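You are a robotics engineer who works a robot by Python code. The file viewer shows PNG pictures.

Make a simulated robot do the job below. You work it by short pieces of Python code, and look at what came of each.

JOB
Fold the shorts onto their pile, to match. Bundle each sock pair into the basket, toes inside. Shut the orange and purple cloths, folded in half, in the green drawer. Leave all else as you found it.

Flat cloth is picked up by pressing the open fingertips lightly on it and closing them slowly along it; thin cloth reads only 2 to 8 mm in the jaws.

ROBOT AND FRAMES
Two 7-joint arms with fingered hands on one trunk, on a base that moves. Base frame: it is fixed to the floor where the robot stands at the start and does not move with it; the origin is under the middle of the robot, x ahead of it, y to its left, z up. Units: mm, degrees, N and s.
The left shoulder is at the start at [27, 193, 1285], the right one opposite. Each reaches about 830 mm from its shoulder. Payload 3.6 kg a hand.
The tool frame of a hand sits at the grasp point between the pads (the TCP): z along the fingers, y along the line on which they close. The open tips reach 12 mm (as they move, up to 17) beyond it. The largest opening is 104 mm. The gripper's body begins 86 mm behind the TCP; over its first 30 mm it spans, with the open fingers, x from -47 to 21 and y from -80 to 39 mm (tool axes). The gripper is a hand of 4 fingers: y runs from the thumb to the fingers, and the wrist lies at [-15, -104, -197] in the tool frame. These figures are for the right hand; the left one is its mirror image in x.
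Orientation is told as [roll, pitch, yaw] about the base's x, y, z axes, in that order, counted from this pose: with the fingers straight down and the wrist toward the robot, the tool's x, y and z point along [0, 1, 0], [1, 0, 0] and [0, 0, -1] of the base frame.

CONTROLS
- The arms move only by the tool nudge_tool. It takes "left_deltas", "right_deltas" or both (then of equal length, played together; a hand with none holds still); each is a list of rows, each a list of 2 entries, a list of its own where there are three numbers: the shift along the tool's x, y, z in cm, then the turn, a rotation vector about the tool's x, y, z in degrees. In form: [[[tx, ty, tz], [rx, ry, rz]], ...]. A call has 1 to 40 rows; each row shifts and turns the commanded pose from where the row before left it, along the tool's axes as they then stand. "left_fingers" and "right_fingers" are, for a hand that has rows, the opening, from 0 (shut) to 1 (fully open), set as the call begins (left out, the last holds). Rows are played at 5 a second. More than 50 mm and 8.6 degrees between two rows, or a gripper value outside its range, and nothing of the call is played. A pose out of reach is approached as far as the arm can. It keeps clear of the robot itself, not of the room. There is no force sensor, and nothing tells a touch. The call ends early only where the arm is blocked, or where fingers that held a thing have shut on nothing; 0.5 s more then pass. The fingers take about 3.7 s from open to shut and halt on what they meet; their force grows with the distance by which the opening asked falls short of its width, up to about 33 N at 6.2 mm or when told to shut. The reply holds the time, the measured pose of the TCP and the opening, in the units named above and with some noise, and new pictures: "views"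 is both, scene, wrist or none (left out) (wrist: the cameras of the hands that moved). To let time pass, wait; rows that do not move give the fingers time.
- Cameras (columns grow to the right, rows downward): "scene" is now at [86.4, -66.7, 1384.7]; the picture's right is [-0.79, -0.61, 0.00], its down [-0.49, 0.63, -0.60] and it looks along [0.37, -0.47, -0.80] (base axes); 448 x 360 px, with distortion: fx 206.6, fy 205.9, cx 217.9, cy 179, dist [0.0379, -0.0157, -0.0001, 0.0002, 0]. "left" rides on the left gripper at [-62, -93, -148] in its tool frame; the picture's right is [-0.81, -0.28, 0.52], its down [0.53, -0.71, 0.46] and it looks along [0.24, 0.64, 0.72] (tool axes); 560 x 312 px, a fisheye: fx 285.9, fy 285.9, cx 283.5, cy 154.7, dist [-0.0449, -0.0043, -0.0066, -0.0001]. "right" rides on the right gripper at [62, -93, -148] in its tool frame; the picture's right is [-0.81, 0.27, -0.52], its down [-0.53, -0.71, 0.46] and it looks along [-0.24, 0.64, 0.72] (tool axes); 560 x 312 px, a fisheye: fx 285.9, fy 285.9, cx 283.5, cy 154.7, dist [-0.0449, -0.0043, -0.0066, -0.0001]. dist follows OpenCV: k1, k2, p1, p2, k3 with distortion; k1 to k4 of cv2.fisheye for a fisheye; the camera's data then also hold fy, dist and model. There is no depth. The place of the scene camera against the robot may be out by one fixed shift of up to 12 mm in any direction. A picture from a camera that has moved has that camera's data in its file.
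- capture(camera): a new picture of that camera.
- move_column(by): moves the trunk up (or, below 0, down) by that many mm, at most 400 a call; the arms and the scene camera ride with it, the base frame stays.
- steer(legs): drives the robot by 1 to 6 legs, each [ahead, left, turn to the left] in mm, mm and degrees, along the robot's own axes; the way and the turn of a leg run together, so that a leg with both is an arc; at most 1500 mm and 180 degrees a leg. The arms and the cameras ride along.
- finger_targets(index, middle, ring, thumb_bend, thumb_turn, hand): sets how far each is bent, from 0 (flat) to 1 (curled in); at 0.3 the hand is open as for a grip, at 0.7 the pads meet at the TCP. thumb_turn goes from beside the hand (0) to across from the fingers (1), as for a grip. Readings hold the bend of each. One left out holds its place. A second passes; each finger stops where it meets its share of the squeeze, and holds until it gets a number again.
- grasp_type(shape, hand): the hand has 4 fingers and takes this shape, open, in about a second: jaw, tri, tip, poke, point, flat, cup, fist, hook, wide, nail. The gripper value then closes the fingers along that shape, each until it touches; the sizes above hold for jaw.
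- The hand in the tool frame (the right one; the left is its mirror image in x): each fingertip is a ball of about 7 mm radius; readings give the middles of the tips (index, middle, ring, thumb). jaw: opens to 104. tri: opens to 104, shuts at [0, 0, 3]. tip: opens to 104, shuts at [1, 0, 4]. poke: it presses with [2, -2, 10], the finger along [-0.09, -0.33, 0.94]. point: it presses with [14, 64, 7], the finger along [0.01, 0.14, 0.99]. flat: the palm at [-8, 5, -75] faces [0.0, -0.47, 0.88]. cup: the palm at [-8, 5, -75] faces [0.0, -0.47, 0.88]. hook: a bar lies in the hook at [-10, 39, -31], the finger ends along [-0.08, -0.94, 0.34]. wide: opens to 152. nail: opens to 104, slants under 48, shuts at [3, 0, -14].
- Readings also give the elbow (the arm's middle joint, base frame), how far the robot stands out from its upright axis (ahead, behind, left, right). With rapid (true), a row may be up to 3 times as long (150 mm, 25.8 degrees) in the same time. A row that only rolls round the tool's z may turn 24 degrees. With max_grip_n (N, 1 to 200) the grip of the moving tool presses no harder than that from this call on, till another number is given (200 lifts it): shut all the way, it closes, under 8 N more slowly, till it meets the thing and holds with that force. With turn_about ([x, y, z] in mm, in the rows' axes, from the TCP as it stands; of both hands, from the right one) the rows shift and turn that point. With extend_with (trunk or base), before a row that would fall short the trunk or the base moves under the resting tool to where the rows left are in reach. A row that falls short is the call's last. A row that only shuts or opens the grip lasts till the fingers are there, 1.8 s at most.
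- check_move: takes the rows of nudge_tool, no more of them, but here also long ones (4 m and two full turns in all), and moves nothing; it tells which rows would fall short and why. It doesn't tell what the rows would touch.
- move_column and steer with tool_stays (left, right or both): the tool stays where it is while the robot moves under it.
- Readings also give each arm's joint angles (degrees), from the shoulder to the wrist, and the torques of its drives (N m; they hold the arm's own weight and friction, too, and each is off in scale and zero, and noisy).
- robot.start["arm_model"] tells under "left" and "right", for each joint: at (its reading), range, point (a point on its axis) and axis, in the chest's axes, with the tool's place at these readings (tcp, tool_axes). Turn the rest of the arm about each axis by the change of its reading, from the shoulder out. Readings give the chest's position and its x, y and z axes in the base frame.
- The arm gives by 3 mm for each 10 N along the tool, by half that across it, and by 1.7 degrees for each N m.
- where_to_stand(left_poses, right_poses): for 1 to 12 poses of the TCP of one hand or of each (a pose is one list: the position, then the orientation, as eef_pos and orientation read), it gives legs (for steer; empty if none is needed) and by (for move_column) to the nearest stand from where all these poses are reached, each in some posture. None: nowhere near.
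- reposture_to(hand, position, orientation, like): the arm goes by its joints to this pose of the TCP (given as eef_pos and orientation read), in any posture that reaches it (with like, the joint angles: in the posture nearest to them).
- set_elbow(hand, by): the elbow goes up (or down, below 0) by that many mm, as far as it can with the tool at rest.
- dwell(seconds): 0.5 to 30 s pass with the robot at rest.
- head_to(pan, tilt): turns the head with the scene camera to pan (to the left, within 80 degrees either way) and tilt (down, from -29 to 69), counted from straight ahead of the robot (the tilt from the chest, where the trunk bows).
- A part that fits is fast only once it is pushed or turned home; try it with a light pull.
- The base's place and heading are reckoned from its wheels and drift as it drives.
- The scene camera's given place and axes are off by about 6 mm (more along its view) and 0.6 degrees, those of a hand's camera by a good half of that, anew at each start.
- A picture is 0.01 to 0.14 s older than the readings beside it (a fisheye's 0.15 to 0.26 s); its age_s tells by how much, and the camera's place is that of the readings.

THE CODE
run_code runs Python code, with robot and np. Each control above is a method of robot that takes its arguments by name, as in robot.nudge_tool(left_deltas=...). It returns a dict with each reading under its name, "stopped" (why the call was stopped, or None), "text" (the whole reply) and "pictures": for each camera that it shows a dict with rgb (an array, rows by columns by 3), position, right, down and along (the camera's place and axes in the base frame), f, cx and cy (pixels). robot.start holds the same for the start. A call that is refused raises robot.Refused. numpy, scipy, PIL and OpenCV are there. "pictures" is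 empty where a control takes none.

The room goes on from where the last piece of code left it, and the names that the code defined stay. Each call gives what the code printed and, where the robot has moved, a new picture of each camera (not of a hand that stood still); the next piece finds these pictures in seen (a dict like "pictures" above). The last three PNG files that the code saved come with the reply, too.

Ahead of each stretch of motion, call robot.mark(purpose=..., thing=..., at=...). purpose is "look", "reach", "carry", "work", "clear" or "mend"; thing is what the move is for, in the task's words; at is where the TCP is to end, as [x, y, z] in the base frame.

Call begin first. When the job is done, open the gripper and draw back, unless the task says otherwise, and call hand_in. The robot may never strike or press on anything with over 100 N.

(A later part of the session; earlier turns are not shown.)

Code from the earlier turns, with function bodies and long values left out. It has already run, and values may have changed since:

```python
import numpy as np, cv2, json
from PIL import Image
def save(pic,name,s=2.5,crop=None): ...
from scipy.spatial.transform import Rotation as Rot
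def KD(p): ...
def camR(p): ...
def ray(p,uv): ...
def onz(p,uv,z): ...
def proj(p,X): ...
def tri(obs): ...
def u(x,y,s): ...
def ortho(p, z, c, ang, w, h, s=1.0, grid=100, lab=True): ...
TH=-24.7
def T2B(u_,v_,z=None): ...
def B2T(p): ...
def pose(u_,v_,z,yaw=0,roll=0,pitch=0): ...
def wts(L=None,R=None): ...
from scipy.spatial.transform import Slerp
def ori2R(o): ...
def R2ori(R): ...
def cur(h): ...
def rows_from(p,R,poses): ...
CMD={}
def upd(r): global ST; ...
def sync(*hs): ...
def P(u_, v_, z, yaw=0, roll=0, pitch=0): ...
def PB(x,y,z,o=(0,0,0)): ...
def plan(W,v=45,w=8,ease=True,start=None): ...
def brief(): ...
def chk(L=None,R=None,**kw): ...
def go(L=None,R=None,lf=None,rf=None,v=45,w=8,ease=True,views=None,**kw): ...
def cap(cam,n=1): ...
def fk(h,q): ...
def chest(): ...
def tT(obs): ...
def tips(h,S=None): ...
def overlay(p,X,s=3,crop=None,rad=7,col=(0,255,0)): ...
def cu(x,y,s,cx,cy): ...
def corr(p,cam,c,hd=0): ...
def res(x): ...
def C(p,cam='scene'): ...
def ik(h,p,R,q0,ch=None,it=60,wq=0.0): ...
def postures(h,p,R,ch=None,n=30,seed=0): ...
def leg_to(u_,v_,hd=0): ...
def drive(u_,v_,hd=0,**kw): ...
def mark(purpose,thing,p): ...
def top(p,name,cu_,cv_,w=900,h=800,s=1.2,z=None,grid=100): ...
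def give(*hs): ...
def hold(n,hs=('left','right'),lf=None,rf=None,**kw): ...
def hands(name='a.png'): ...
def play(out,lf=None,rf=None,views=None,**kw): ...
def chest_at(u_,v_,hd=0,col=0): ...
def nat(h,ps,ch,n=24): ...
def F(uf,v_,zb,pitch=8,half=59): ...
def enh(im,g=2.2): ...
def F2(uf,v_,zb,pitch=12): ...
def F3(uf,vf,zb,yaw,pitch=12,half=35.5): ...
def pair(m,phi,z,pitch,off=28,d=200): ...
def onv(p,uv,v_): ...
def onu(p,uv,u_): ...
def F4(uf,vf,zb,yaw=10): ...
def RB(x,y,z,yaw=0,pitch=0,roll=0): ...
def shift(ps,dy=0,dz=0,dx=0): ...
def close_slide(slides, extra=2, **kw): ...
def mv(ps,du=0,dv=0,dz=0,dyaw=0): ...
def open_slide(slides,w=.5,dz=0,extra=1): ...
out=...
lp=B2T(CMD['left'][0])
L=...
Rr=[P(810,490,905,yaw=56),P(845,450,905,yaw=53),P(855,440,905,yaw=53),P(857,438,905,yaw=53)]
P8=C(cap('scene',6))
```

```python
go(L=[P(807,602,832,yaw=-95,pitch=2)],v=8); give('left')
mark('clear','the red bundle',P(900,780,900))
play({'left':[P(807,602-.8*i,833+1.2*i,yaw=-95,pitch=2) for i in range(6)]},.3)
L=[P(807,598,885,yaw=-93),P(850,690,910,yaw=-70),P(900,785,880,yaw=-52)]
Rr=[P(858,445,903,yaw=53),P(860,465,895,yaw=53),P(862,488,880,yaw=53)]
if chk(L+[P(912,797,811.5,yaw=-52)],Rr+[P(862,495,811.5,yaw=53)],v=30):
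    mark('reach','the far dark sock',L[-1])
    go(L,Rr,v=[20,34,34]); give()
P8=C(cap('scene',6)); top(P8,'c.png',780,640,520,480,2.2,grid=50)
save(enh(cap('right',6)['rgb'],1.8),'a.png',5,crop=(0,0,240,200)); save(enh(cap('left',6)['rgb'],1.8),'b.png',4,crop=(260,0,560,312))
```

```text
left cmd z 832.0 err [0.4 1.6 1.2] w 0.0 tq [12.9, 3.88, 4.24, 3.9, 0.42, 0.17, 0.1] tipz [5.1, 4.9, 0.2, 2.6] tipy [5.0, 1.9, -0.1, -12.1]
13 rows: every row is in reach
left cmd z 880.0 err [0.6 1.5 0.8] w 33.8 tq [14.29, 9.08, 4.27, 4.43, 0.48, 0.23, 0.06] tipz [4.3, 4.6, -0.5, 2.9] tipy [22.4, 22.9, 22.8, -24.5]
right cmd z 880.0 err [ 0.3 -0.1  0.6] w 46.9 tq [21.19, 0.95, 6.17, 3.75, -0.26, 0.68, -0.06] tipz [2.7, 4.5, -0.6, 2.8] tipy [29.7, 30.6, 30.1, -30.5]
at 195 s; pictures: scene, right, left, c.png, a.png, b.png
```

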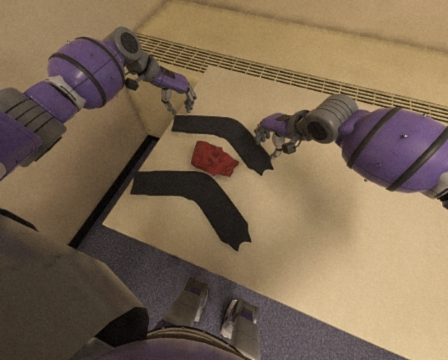

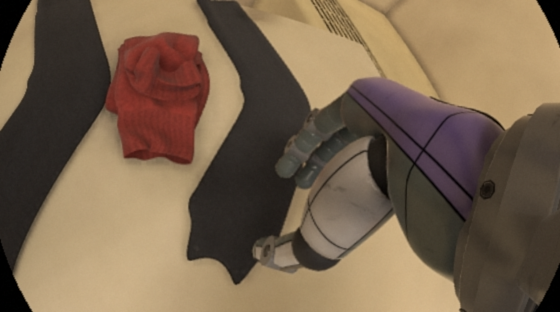

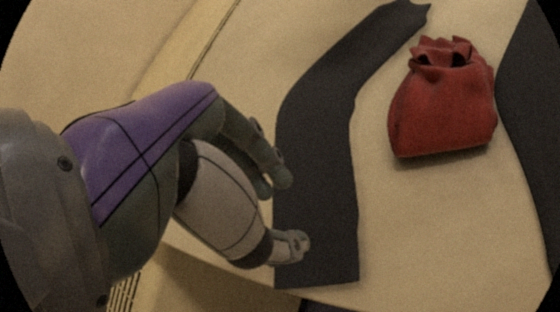

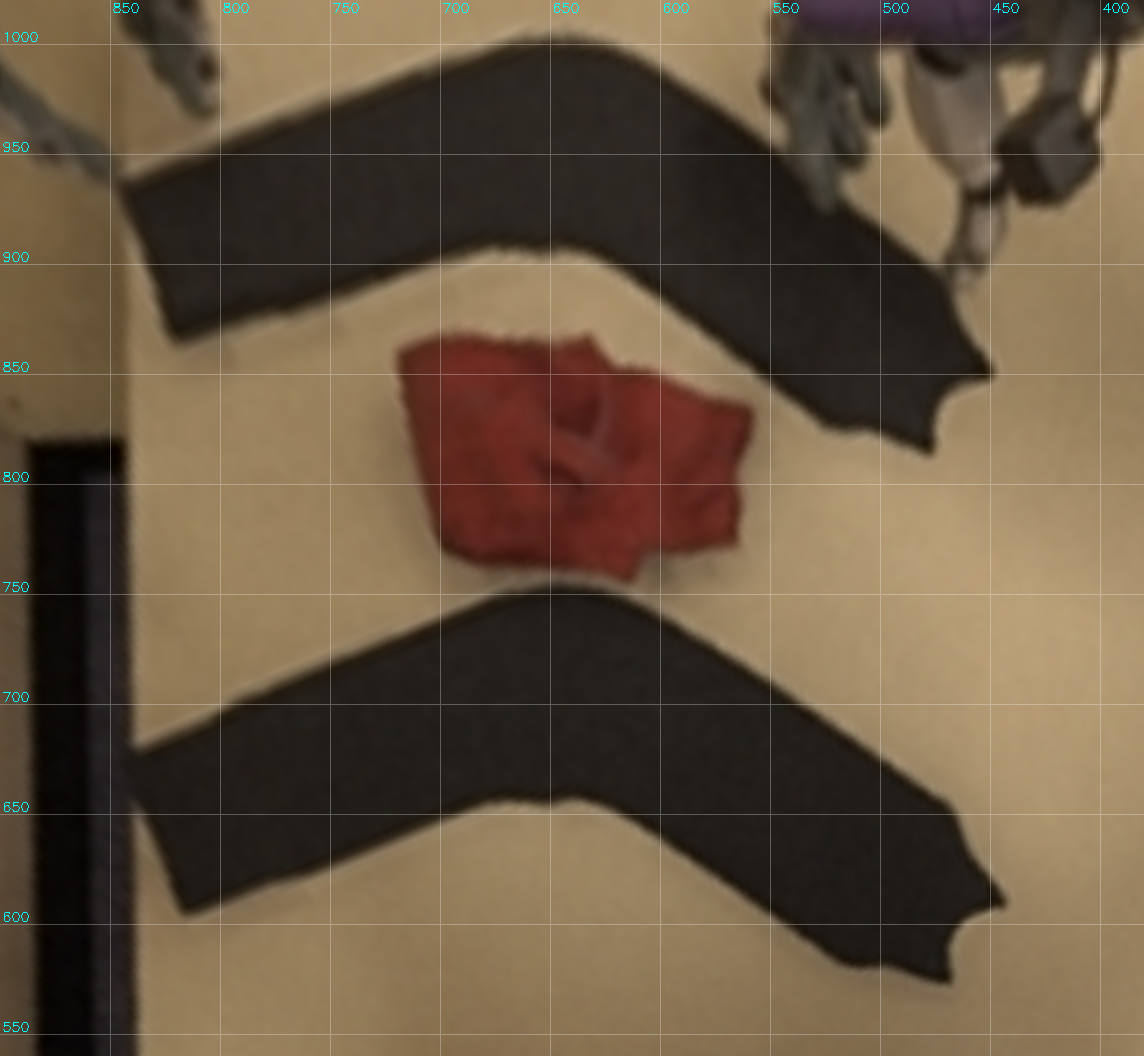

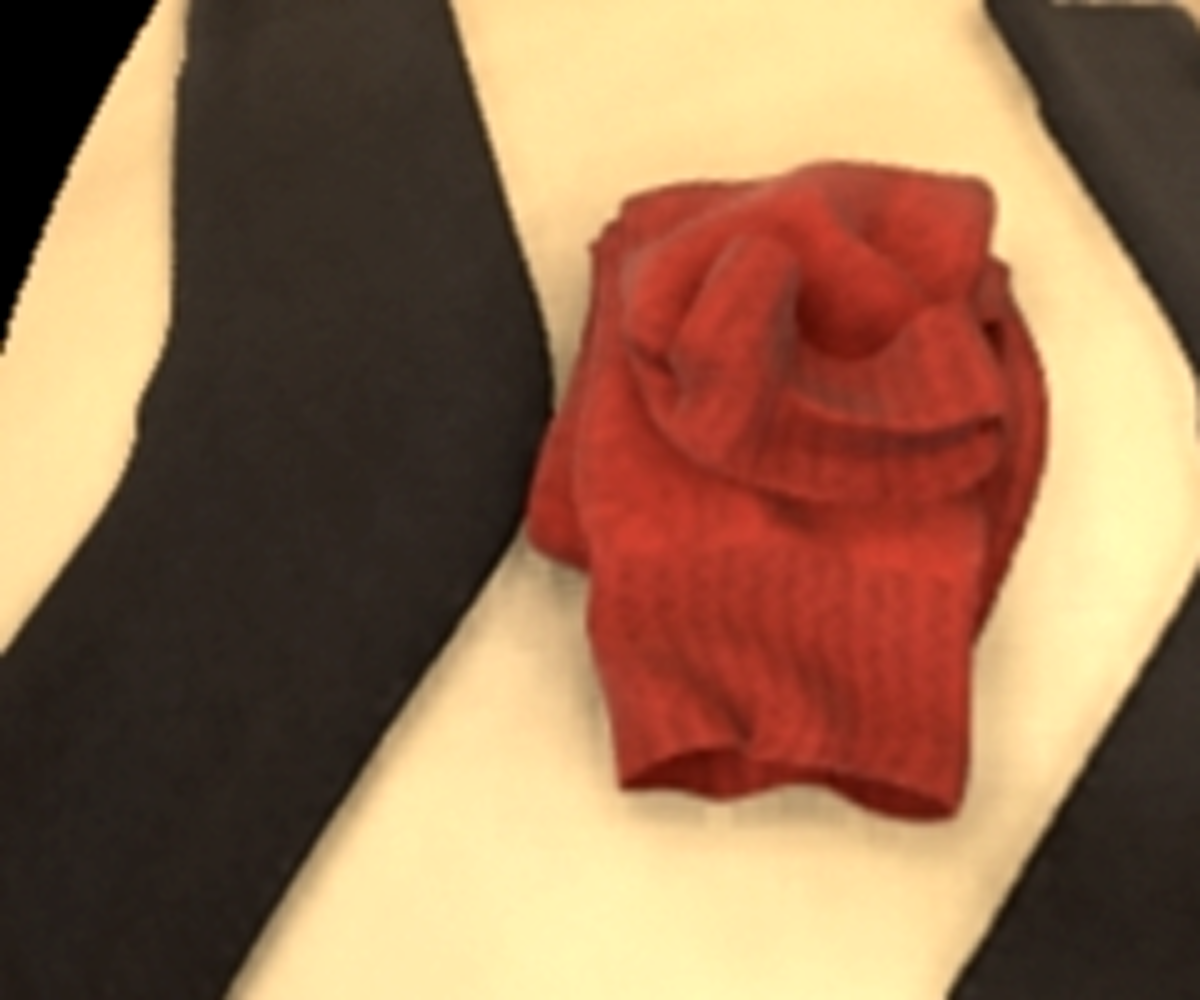

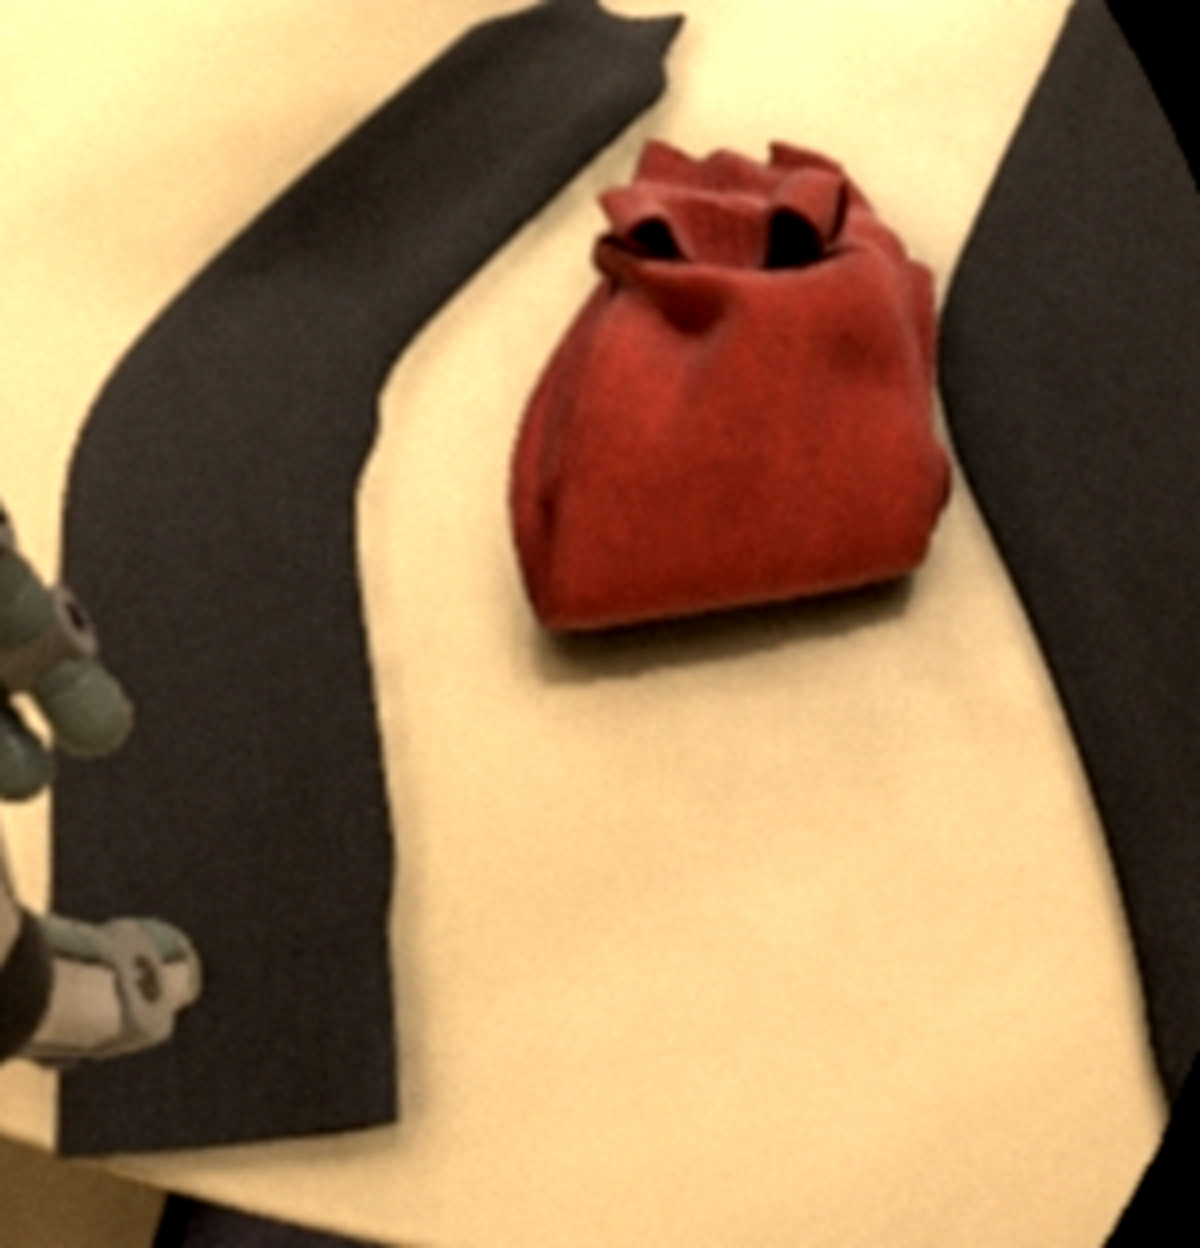

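```python
L=[P(910,797,832,yaw=-56),P(911,798,811.5,yaw=-57,pitch=-1)];Rr=[P(863,498,832,yaw=53),P(863,499,811.5,yaw=53,pitch=-1)]
if chk(L,Rr,v=20):
    go(L,Rr,lf=.42,rf=.45,v=[18,7]); give()
    mark('work','pinch the far dark sock',CMD['right'])
    close_slide({'left':19,'right':21}); give()
    GL,GR=CMD['left'],CMD['right']; print(B2T(GL[0]),B2T(GR[0]))
    mark('carry','the far dark sock',mv(GR,-241,-5))
    L=[mv(GL,0,0,20),mv(GL,-5,0,95),mv(GL,-25,0,160)];Rr=[mv(GR,0,0,20),mv(GR,-5,0,95),mv(GR,-22,0,160)]
    if chk(L+[mv(GL,-170,0,165),mv(GL,-261,-1,8)],Rr+[mv(GR,-155,0,165),mv(GR,-241,-5,8)],v=30):
        go(L,Rr,v=[12,28,28]); give()
    hands('b.png')
```

```text
5 rows: every row is in reach
left cmd z 811.5 err [1.1 1.2 1.9] w 44.1 tq [14.53, 7.16, 1.9, 3.17, 0.19, 0.1, 0.2] tipz [4.0, 3.8, 0.1, 3.4] tipy [28.7, 29.5, 29.1, -29.3]
right cmd z 811.5 err [ 0.1 -0.1  1.7] w 47.1 tq [18.38, -0.45, 4.58, 3.09, 0.02, 0.41, -0.1] tipz [2.7, 4.5, -0.6, 3.9] tipy [29.7, 30.6, 30.1, -31.4]
left cmd z 811.5 err [1.2 0.1 2.9] w 0.0 tq [13.66, 6.99, 1.75, 2.87, 0.02, 0.24, 0.15] tipz [3.7, 4.2, 1.0, 4.1] tipy [4.2, 2.2, 0.0, -12.0]
right cmd z 811.5 err [ 0.4 -0.   2.5] w 0.0 tq [18.76, 0.54, 4.43, 2.71, -0.11, 0.35, -0.13] tipz [4.2, 3.5, 0.2, 3.4] tipy [2.9, 1.1, 0.0, -9.6]
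[921.34814167 782.06525921 811.5       ] [875.63811549 515.77134571 811.5       ]
18 rows: every row is in reach
left cmd z 971.5 err [0.2 0.2 1.3] w 0.0 tq [14.9, 8.94, 5.36, 3.56, 0.62, 0.25, 0.15] tipz [5.2, 5.2, 1.0, 3.8] tipy [3.7, 1.8, 0.0, -9.4]
right cmd z 971.5 err [-0.1 -0.9  0.7] w 0.0 tq [22.15, 0.06, 6.53, 2.9, -0.2, 0.62, -0.12] tipz [4.3, 4.0, -0.3, -1.2] tipy [0.7, 3.1, 3.9, 4.2]
at 202 s; pictures: scene, right, left, b.png
```

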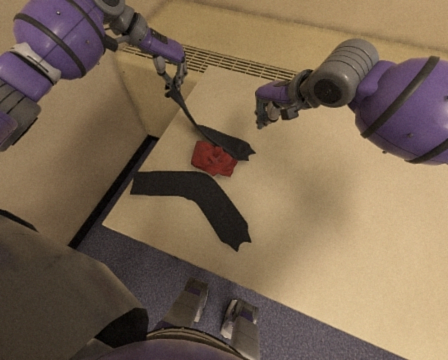

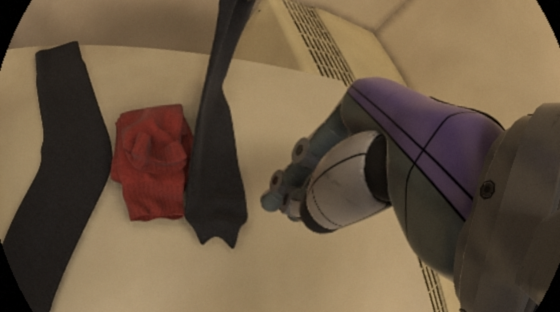

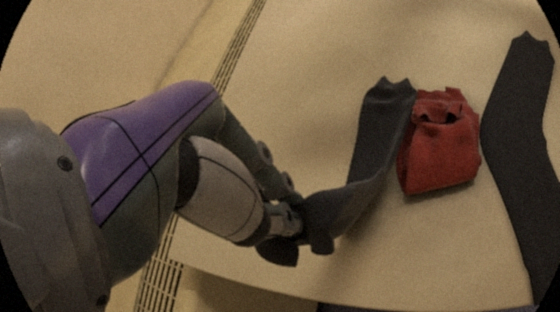

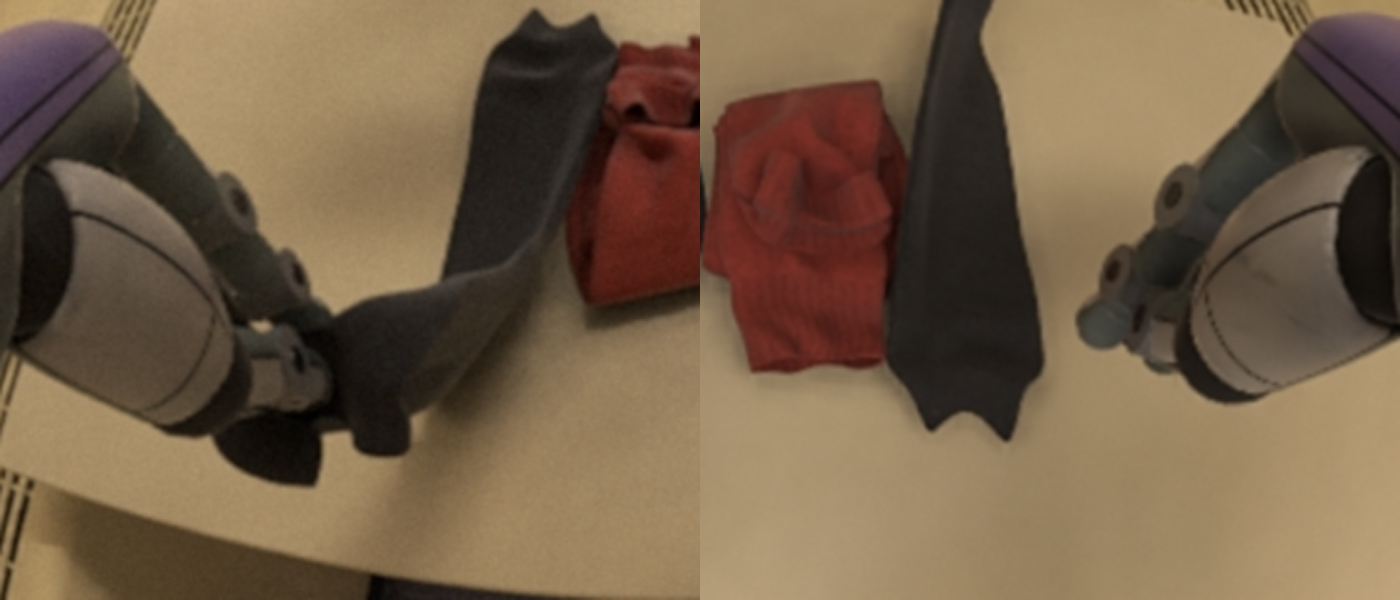

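```python
P8=C(cap('scene',6)); b=C(cap('right',6),'right')
Image.fromarray(np.hstack([enh(ortho(P8,804,T2B(860,620),TH,260,260,2.5,20),1.6),enh(ortho(b,804,T2B(860,620),TH,260,260,2.5,20),1.6)])).save('a.png')
brief()
```

```text
left T[896.5, 782.3, 972.8] o[0.2, -1.0, -56.8] w0.0 j[54, 49, -28, 73, 85, -75, -54]
right T[853.5, 514.9, 972.2] o[0.0, -1.1, 53.0] w0.0 j[79, 26, -80, 98, 55, -55, 21]
base T[381.0, 459.0] hd 0.6 chest T[388.0, 456.0, 1290.0] tilt 13.7 trunk [-508.0, 28.0] out [580.0, 260.0, 520.0, 370.0] t=201.6
at 202 s; pictures: a.png
```

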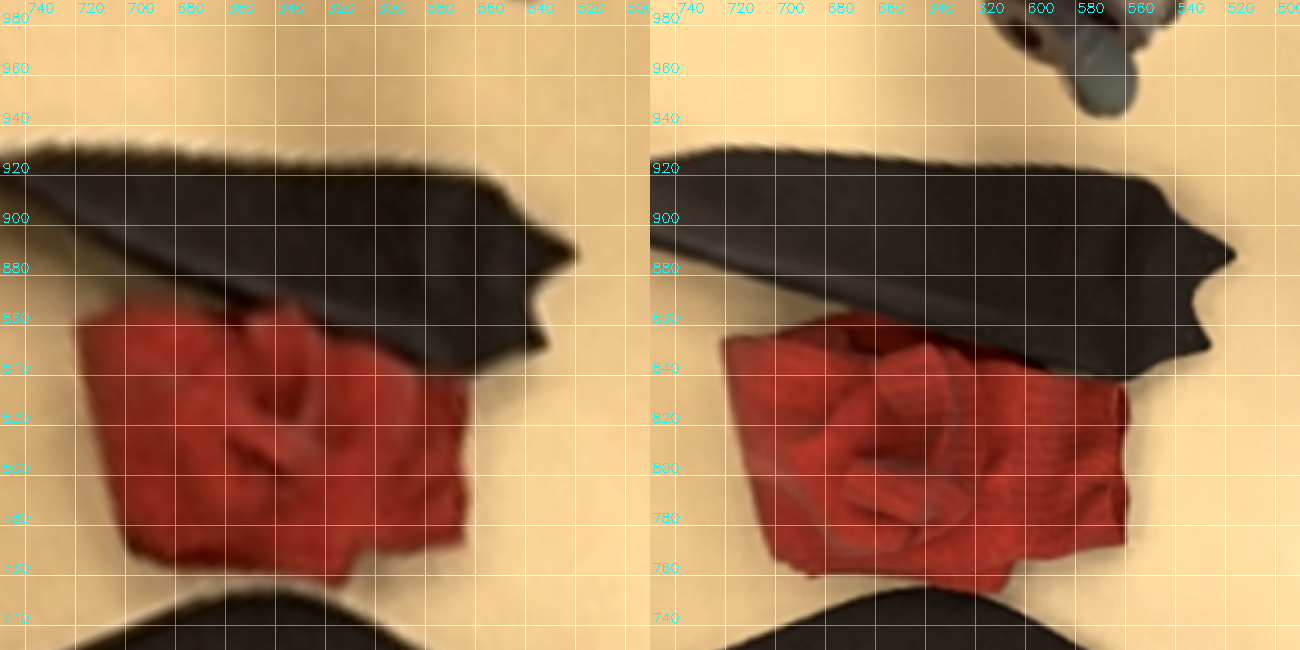

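```python
Rr=[P(872,555,915,yaw=70),P(883,580,850,yaw=81),P(883,580,826,yaw=81),P(883,580,811.5,yaw=81,pitch=-1)]
if chk(R=Rr,v=20):
    mark('mend','toe of the dark sock',Rr[-1])
    go(R=Rr,rf=.54,v=[22,22,12,7],w=7); give('right')
    close_slide({'right':25},max_grip_n=18); give('right')
    hands('a.png')
    GR=CMD['right']
    go(R=[mv(GR,0,-3,18),mv(GR,-5,-30,65,-8)],v=[10,18]); give('right')
    hands('b.png')
```

```text
11 rows: every row is in reach
right cmd z 811.5 err [-0.1 -0.6  1.5] w 56.0 tq [21.19, -2.27, 3.23, 3.64, 0.28, 0.2, -0.04] tipz [4.5, 4.3, -0.2, 2.1] tipy [35.1, 35.1, 35.7, -36.9]
right cmd z 811.5 err [0.7 0.3 3. ] w 0.0 tq [20.06, -2.42, 2.19, 2.63, -0.16, 0.12, -0.11] tipz [4.4, 5.5, 0.0, 3.9] tipy [2.0, 3.2, -0.4, -13.3]
right cmd z 876.5 err [-0.2 -0.3  1.5] w 0.0 tq [23.35, -1.79, 5.75, 3.03, 0.38, 0.5, -0.11] tipz [3.9, 5.5, 0.0, 4.9] tipy [2.7, 3.2, -0.4, -12.1]
at 210 s; pictures: scene, right, a.png, b.png
```

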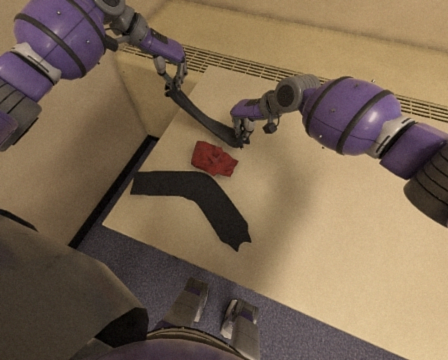

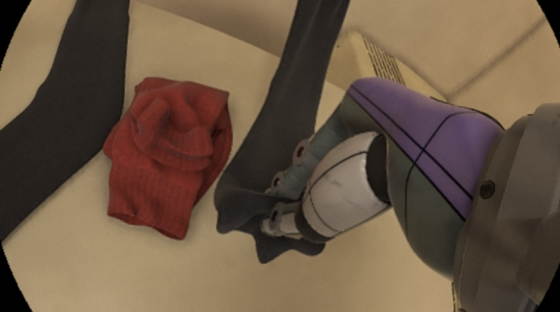

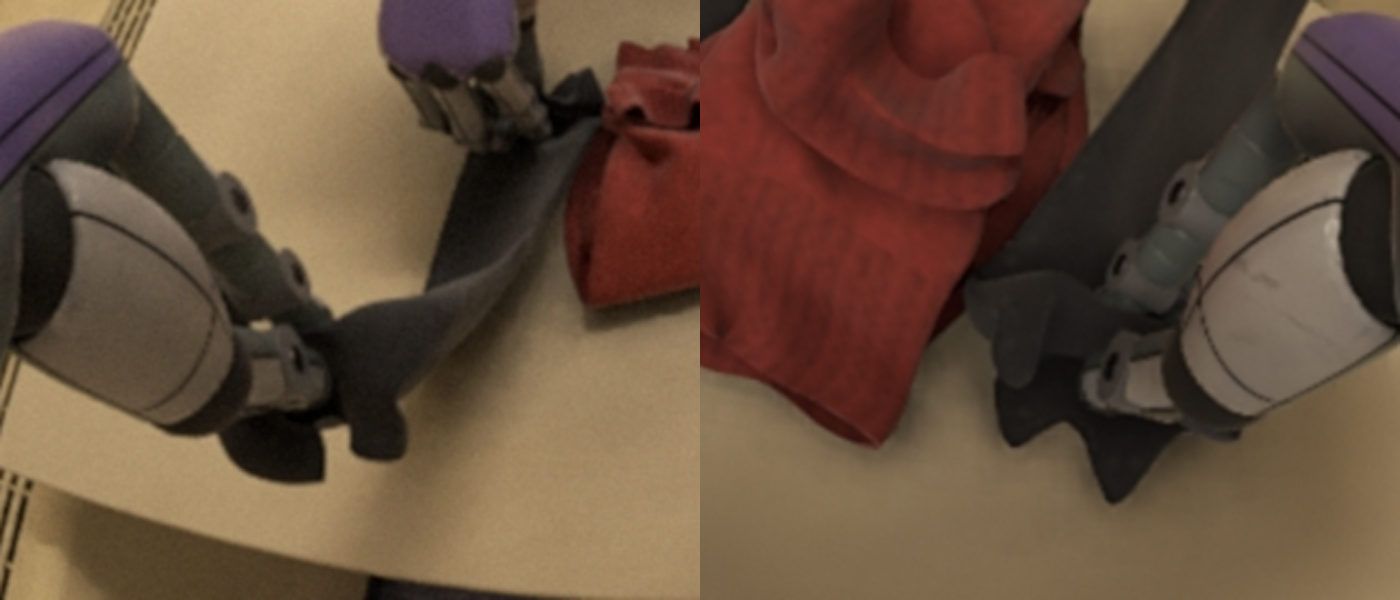

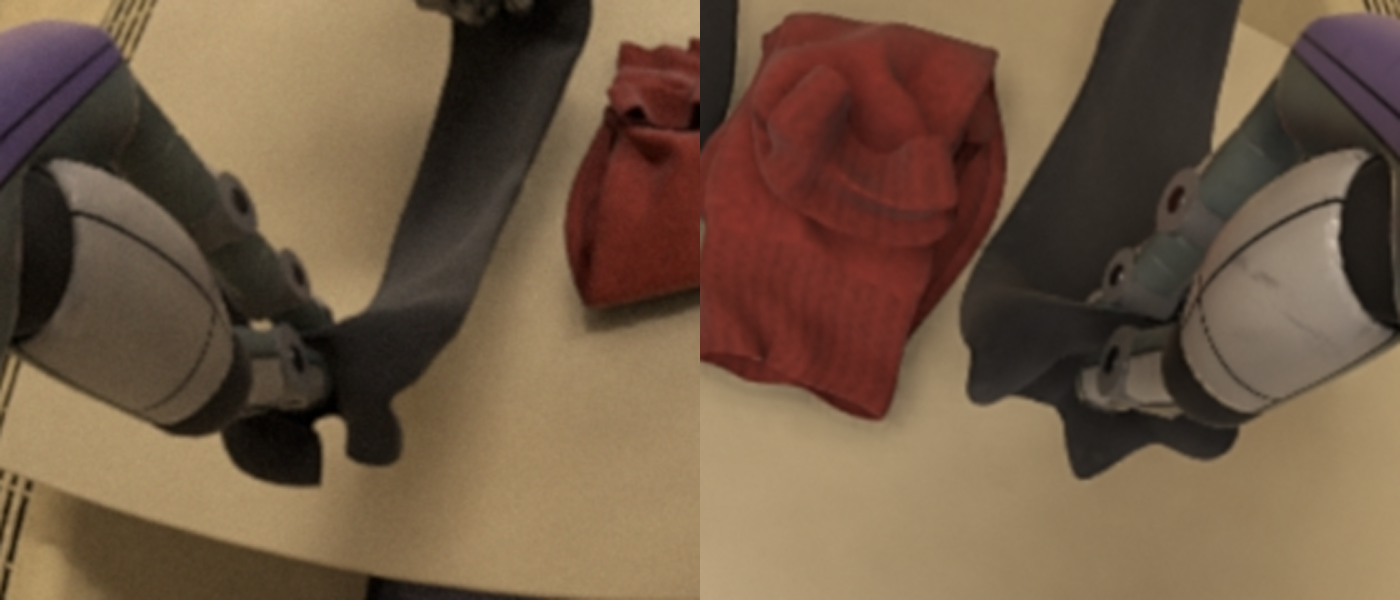

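```python
L=[P(880,782,975,yaw=-58),P(765,781,968,yaw=-58),P(738,781,900,yaw=-58),P(688,781,846,yaw=-56),P(660,781,820,yaw=-55)]
Rr=[P(860,528,965,yaw=60),P(746,521,968,yaw=56),P(719,521,900,yaw=56),P(669,521,846,yaw=56),P(641,521,820,yaw=56)]
if chk(L,Rr,v=30):
    mark('carry','the far dark sock',Rr[-1])
    go(L,Rr,v=[26,30,22,16,12]); give()
    upd(robot.head_to(pan=22,tilt=66))
    P8=C(cap('scene',6)); Image.fromarray(enh(ortho(P8,804,T2B(720,640),TH,520,380,2.3,50),1.6)).save('c.png'); hands('b.png'); brief()
```

```text
15 rows: every row is in reach
left cmd z 820.0 err [1.  0.4 1.1] w 0.0 tq [3.87, 12.68, 4.97, 2.14, 0.13, 0.21, 0.22] tipz [5.2, 4.2, 1.0, 3.9] tipy [3.7, 1.3, 0.0, -8.9]
right cmd z 820.0 err [-0.1 -0.6  0.8] w 0.0 tq [11.71, 0.45, 4.06, 5.65, -0.51, 0.33, -0.06] tipz [3.9, 5.5, 0.0, 5.3] tipy [2.7, 3.2, -0.4, -12.6]
left T[660.9, 781.3, 821.1] o[0.2, -0.3, -54.9] w0.0 j[-11, 72, -13, 106, 97, -31, -60]
right T[640.8, 520.3, 820.8] o[0.0, -0.1, 56.0] w0.0 j[56, 28, -98, 117, 11, -56, 48]
base T[381.0, 459.0] hd 0.6 chest T[387.0, 456.0, 1291.0] tilt 13.6 trunk [-508.0, 28.0] out [340.0, 260.0, 560.0, 380.0] t=218.4
at 219 s; pictures: scene, right, left, c.png, b.png
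```

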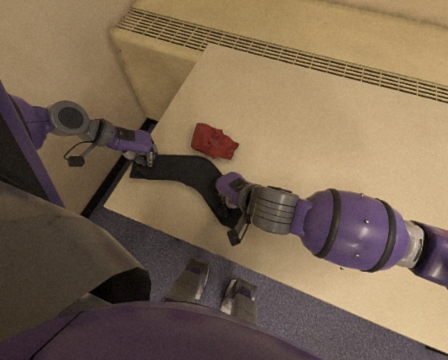

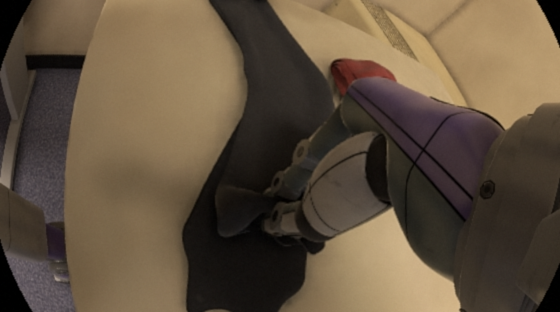

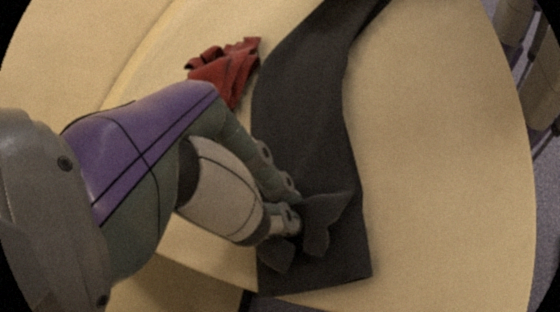

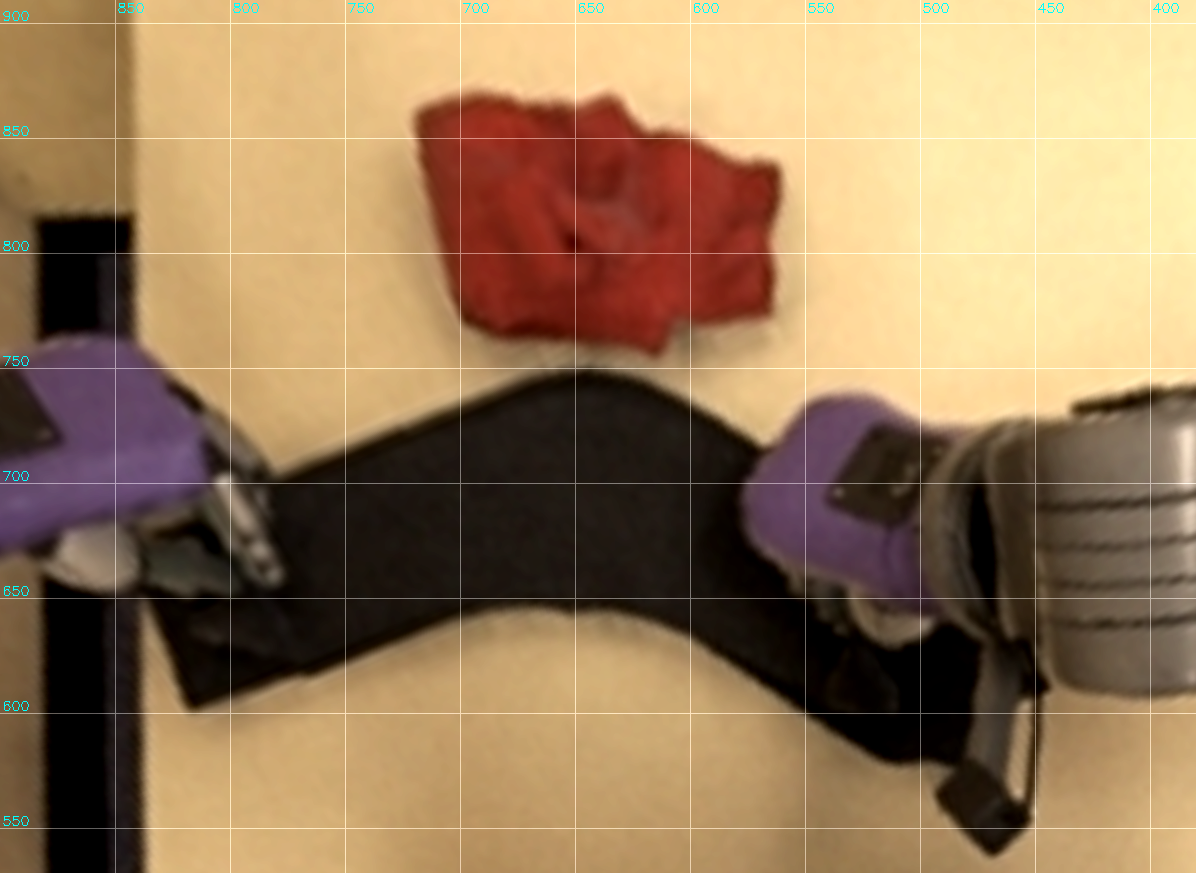

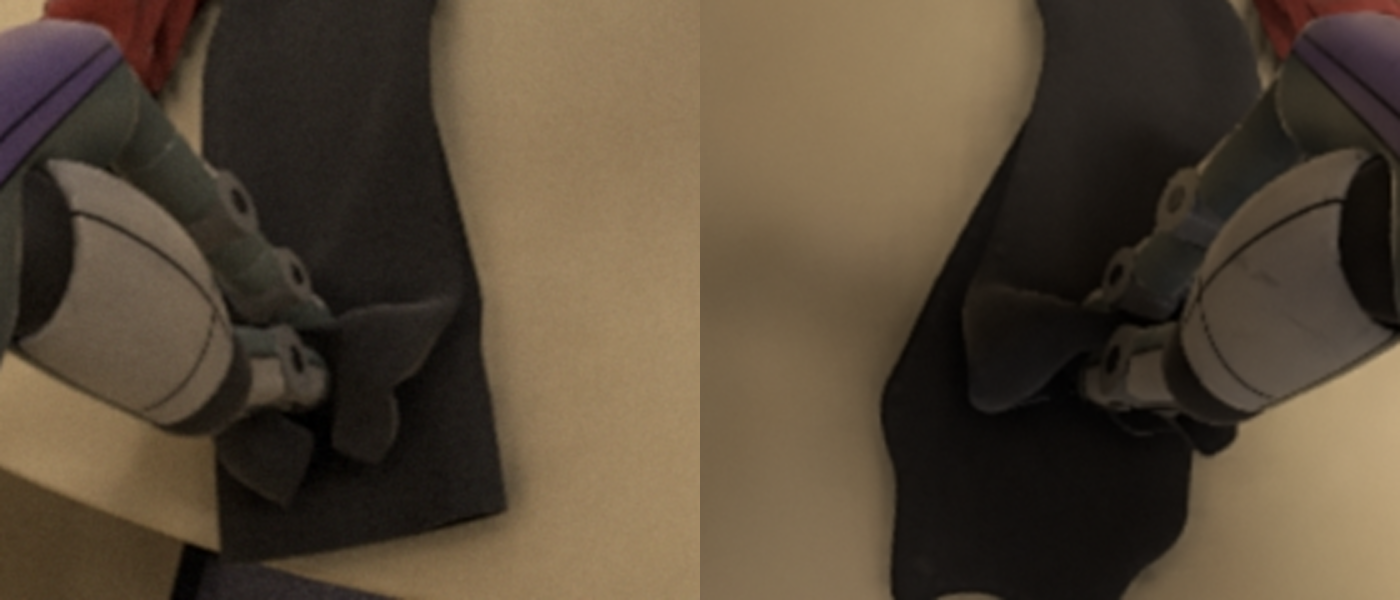

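```python
mark('reach','toes and cuffs of the dark pair',P(620,499,812))
def lin(a,b,n):
    sl=Slerp([0,1],Rot.from_matrix([a[1],b[1]])); return [(a[0]+(b[0]-a[0])*(i+1)/n,sl((i+1)/n).as_matrix()) for i in range(n)]
lA,rA=P(651,796,820,yaw=-64,pitch=-4),P(620,499,820,yaw=56,pitch=-3)
lB,rB=P(651,796,812.3,yaw=-64,pitch=-4),P(620,499,812.3,yaw=56,pitch=-3)
play({'left':lin(CMD['left'],lA,9)+lin(lA,lB,3),'right':lin(CMD['right'],rA,9)+lin(rA,rB,3)},.43,.52); give()
def hands2(name,g=2.4):
    a=enh(cap('left',6)['rgb'],g);b=enh(cap('right',6)['rgb'],g)
    Image.fromarray(np.hstack([cv2.resize(a[72:312,170:450],None,fx=2.5,fy=2.5,interpolation=cv2.INTER_CUBIC),cv2.resize(b[72:312,110:390],None,fx=2.5,fy=2.5,interpolation=cv2.INTER_CUBIC)])).save(name)
hands2('a.png')
```

```text
left cmd z 812.3 err [1.1 0.1 2.9] w 45.0 tq [2.52, 11.58, 3.28, 1.16, 0.06, 0.24, 0.13] tipz [4.0, 3.8, 0.7, 3.4] tipy [30.4, 29.4, 30.3, -30.4]
right cmd z 812.3 err [-0.   0.1  2.2] w 53.4 tq [9.6, 1.32, 3.18, 4.68, -0.22, 0.16, -0.13] tipz [3.2, 4.5, -0.4, 3.2] tipy [34.4, 33.4, 34.5, -35.3]
at 222 s; pictures: scene, right, left, a.png
```

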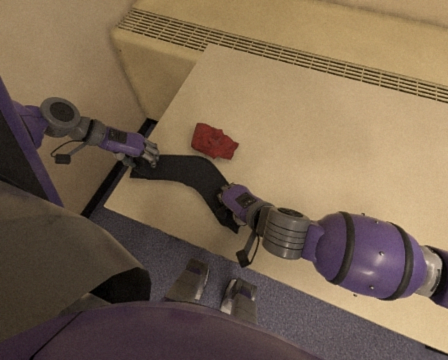

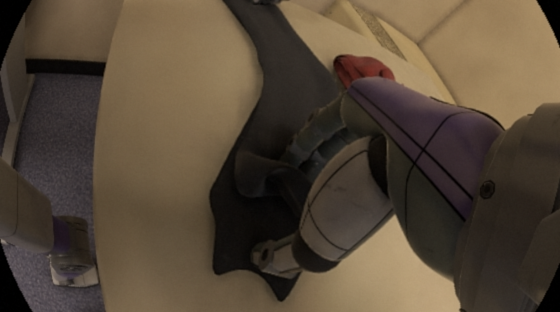

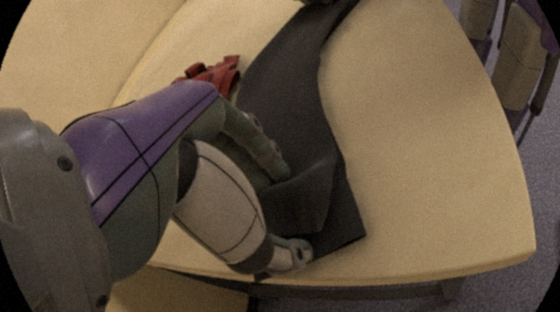

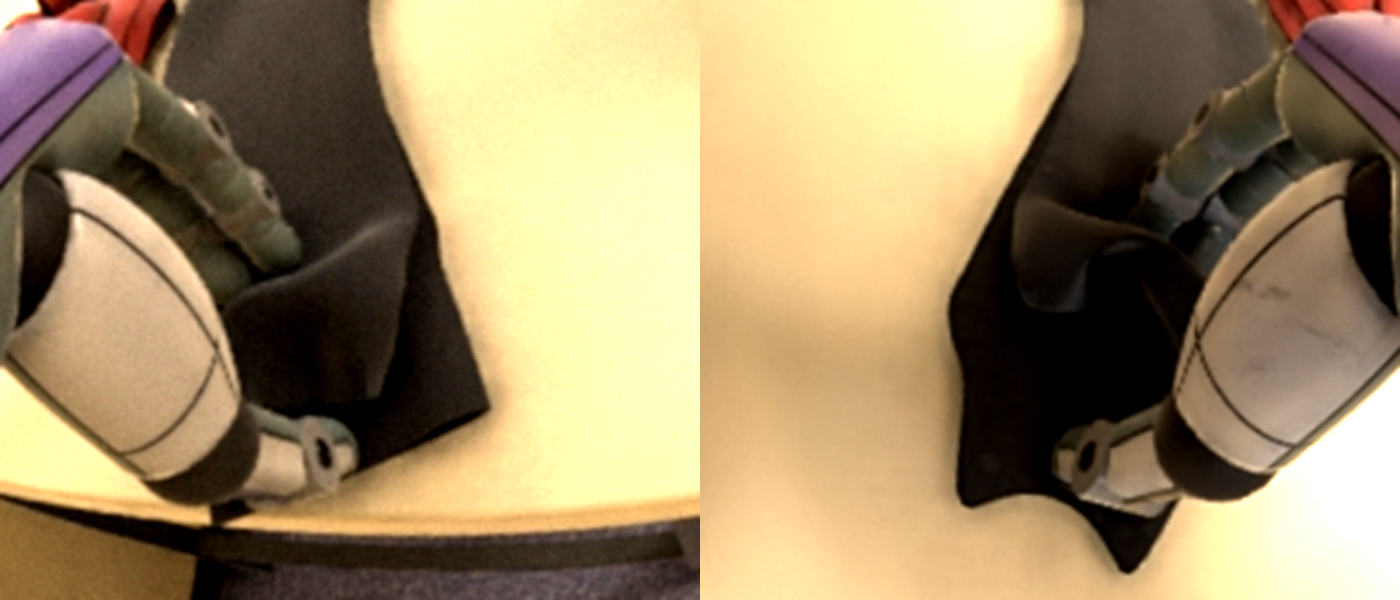

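```python
mark('work','pinch the dark pair',CMD['right'])
close_slide({'left':19,'right':24},max_grip_n=22); give(); lp=B2T(CMD['left'][0]);print(lp,B2T(CMD['right'][0]))
L=[P(lp[0],lp[1],818,yaw=-64,pitch=-8),P(lp[0],lp[1],824,yaw=-64,pitch=-14),P(lp[0],lp[1],826,yaw=-64,pitch=-18)]
Rr=[P(637,524,832,yaw=57),P(655,552,868,yaw=63),P(674,592,884,yaw=72)]
R2=[P(681,631,872,yaw=79),P(685,661,845,yaw=84),P(686,672,826,yaw=85)]
if chk(L+[L[-1]]*3,Rr+R2,v=16,w=5):
    mark('work','fold the dark toes in',R2[-1])
    go(L,Rr,v=16,w=5); give()
hands2('a.png',2)
```

```text
left cmd z 812.3 err [1.9 0.2 3.3] w 0.0 tq [2.83, 11.45, 3.05, 0.37, 0.01, -0.05, 0.11] tipz [4.7, 3.6, 1.3, 3.6] tipy [3.8, 3.0, 0.0, -14.2]
right cmd z 812.3 err [-0.1  0.2  3. ] w 0.0 tq [10.65, 1.83, 3.15, 4.27, -0.19, 0.24, -0.08] tipz [3.7, 3.7, 0.1, 4.0] tipy [3.1, 2.5, 0.5, -14.3]
[659.32905179 778.92291312 812.3       ] [633.42062968 518.89690174 812.3       ]
15 rows: every row is in reach
left cmd z 826.0 err [1.1 0.1 0.5] w 0.0 tq [3.59, 13.35, 5.14, 3.41, 0.62, -0.13, 0.2] tipz [5.7, 5.4, 1.3, 2.2] tipy [5.5, 2.6, 0.0, -13.2]
right cmd z 884.0 err [-0.1  0.5  0.9] w 0.0 tq [16.11, -1.26, 5.81, 4.51, -0.56, 0.66, -0.07] tipz [3.7, 3.7, -0.4, 4.2] tipy [3.1, 2.5, 1.0, -12.6]
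at 227 s; pictures: scene, right, left, a.png
```

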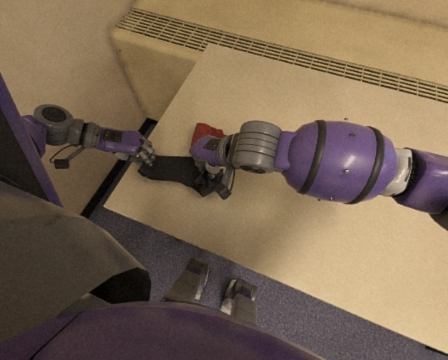

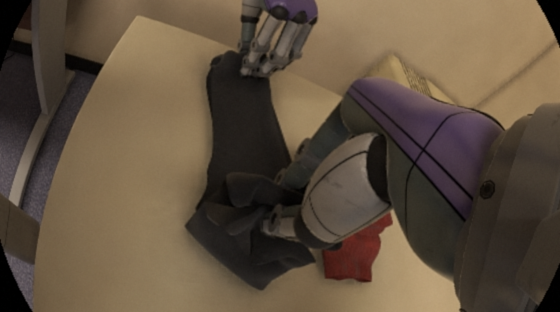

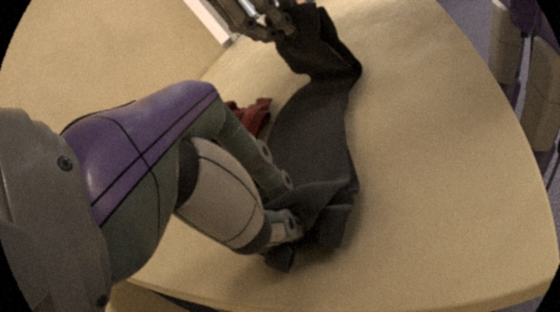

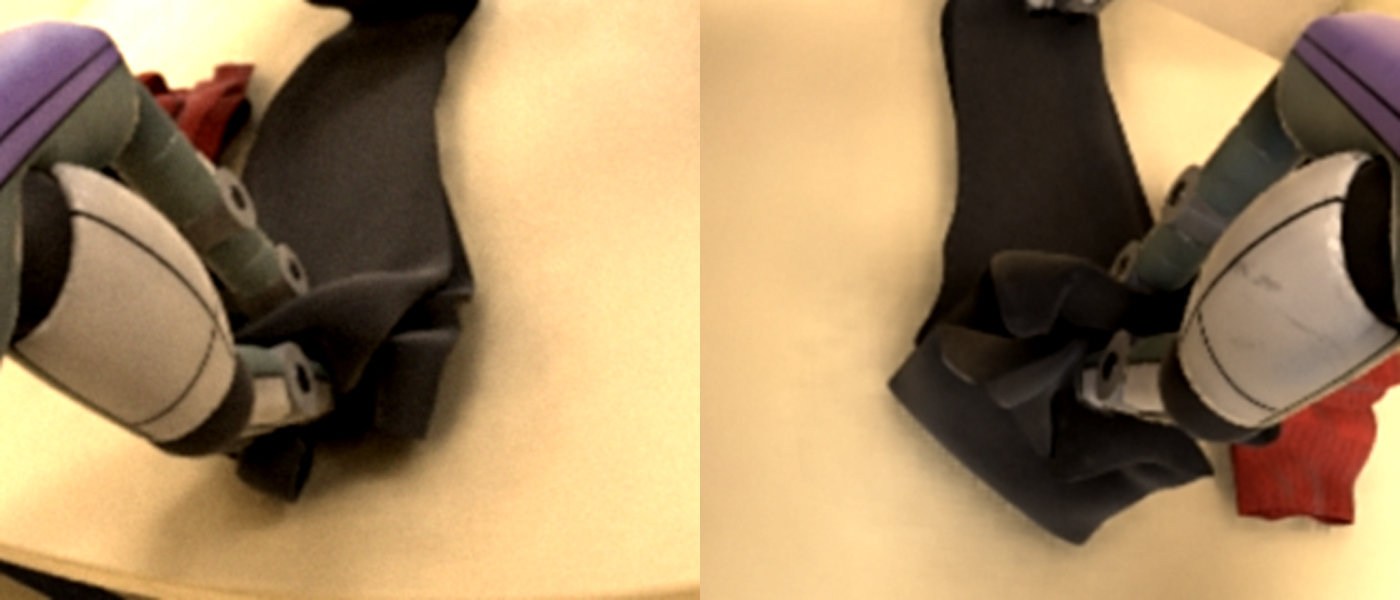

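```python
go(R=R2,v=14,w=5); give('right')
mark('clear','the dark toes',P(700,480,905))
play({'right':[P(686,672,827+.6*i,yaw=85) for i in range(6)]},rf=.3)
Rr=[P(685,668,865,yaw=83),P(690,600,900,yaw=70),P(715,490,905,yaw=45)]
if chk(R=Rr): go(R=Rr,v=30)
P8=C(cap('scene',8)); Image.fromarray(enh(ortho(P8,808,T2B(720,680),TH,380,300,3,50),2)).save('c.png'); hands2('a.png',2.2)
```

```text
right cmd z 826.0 err [ 0.2 -0.4  1. ] w 0.0 tq [17.18, -3.47, 5.64, 4.0, -0.27, 0.65, -0.04] tipz [3.7, 3.7, -0.4, 3.8] tipy [3.1, 2.5, 1.0, -12.9]
7 rows: every row is in reach
at 233 s; pictures: scene, right, c.png, a.png
```

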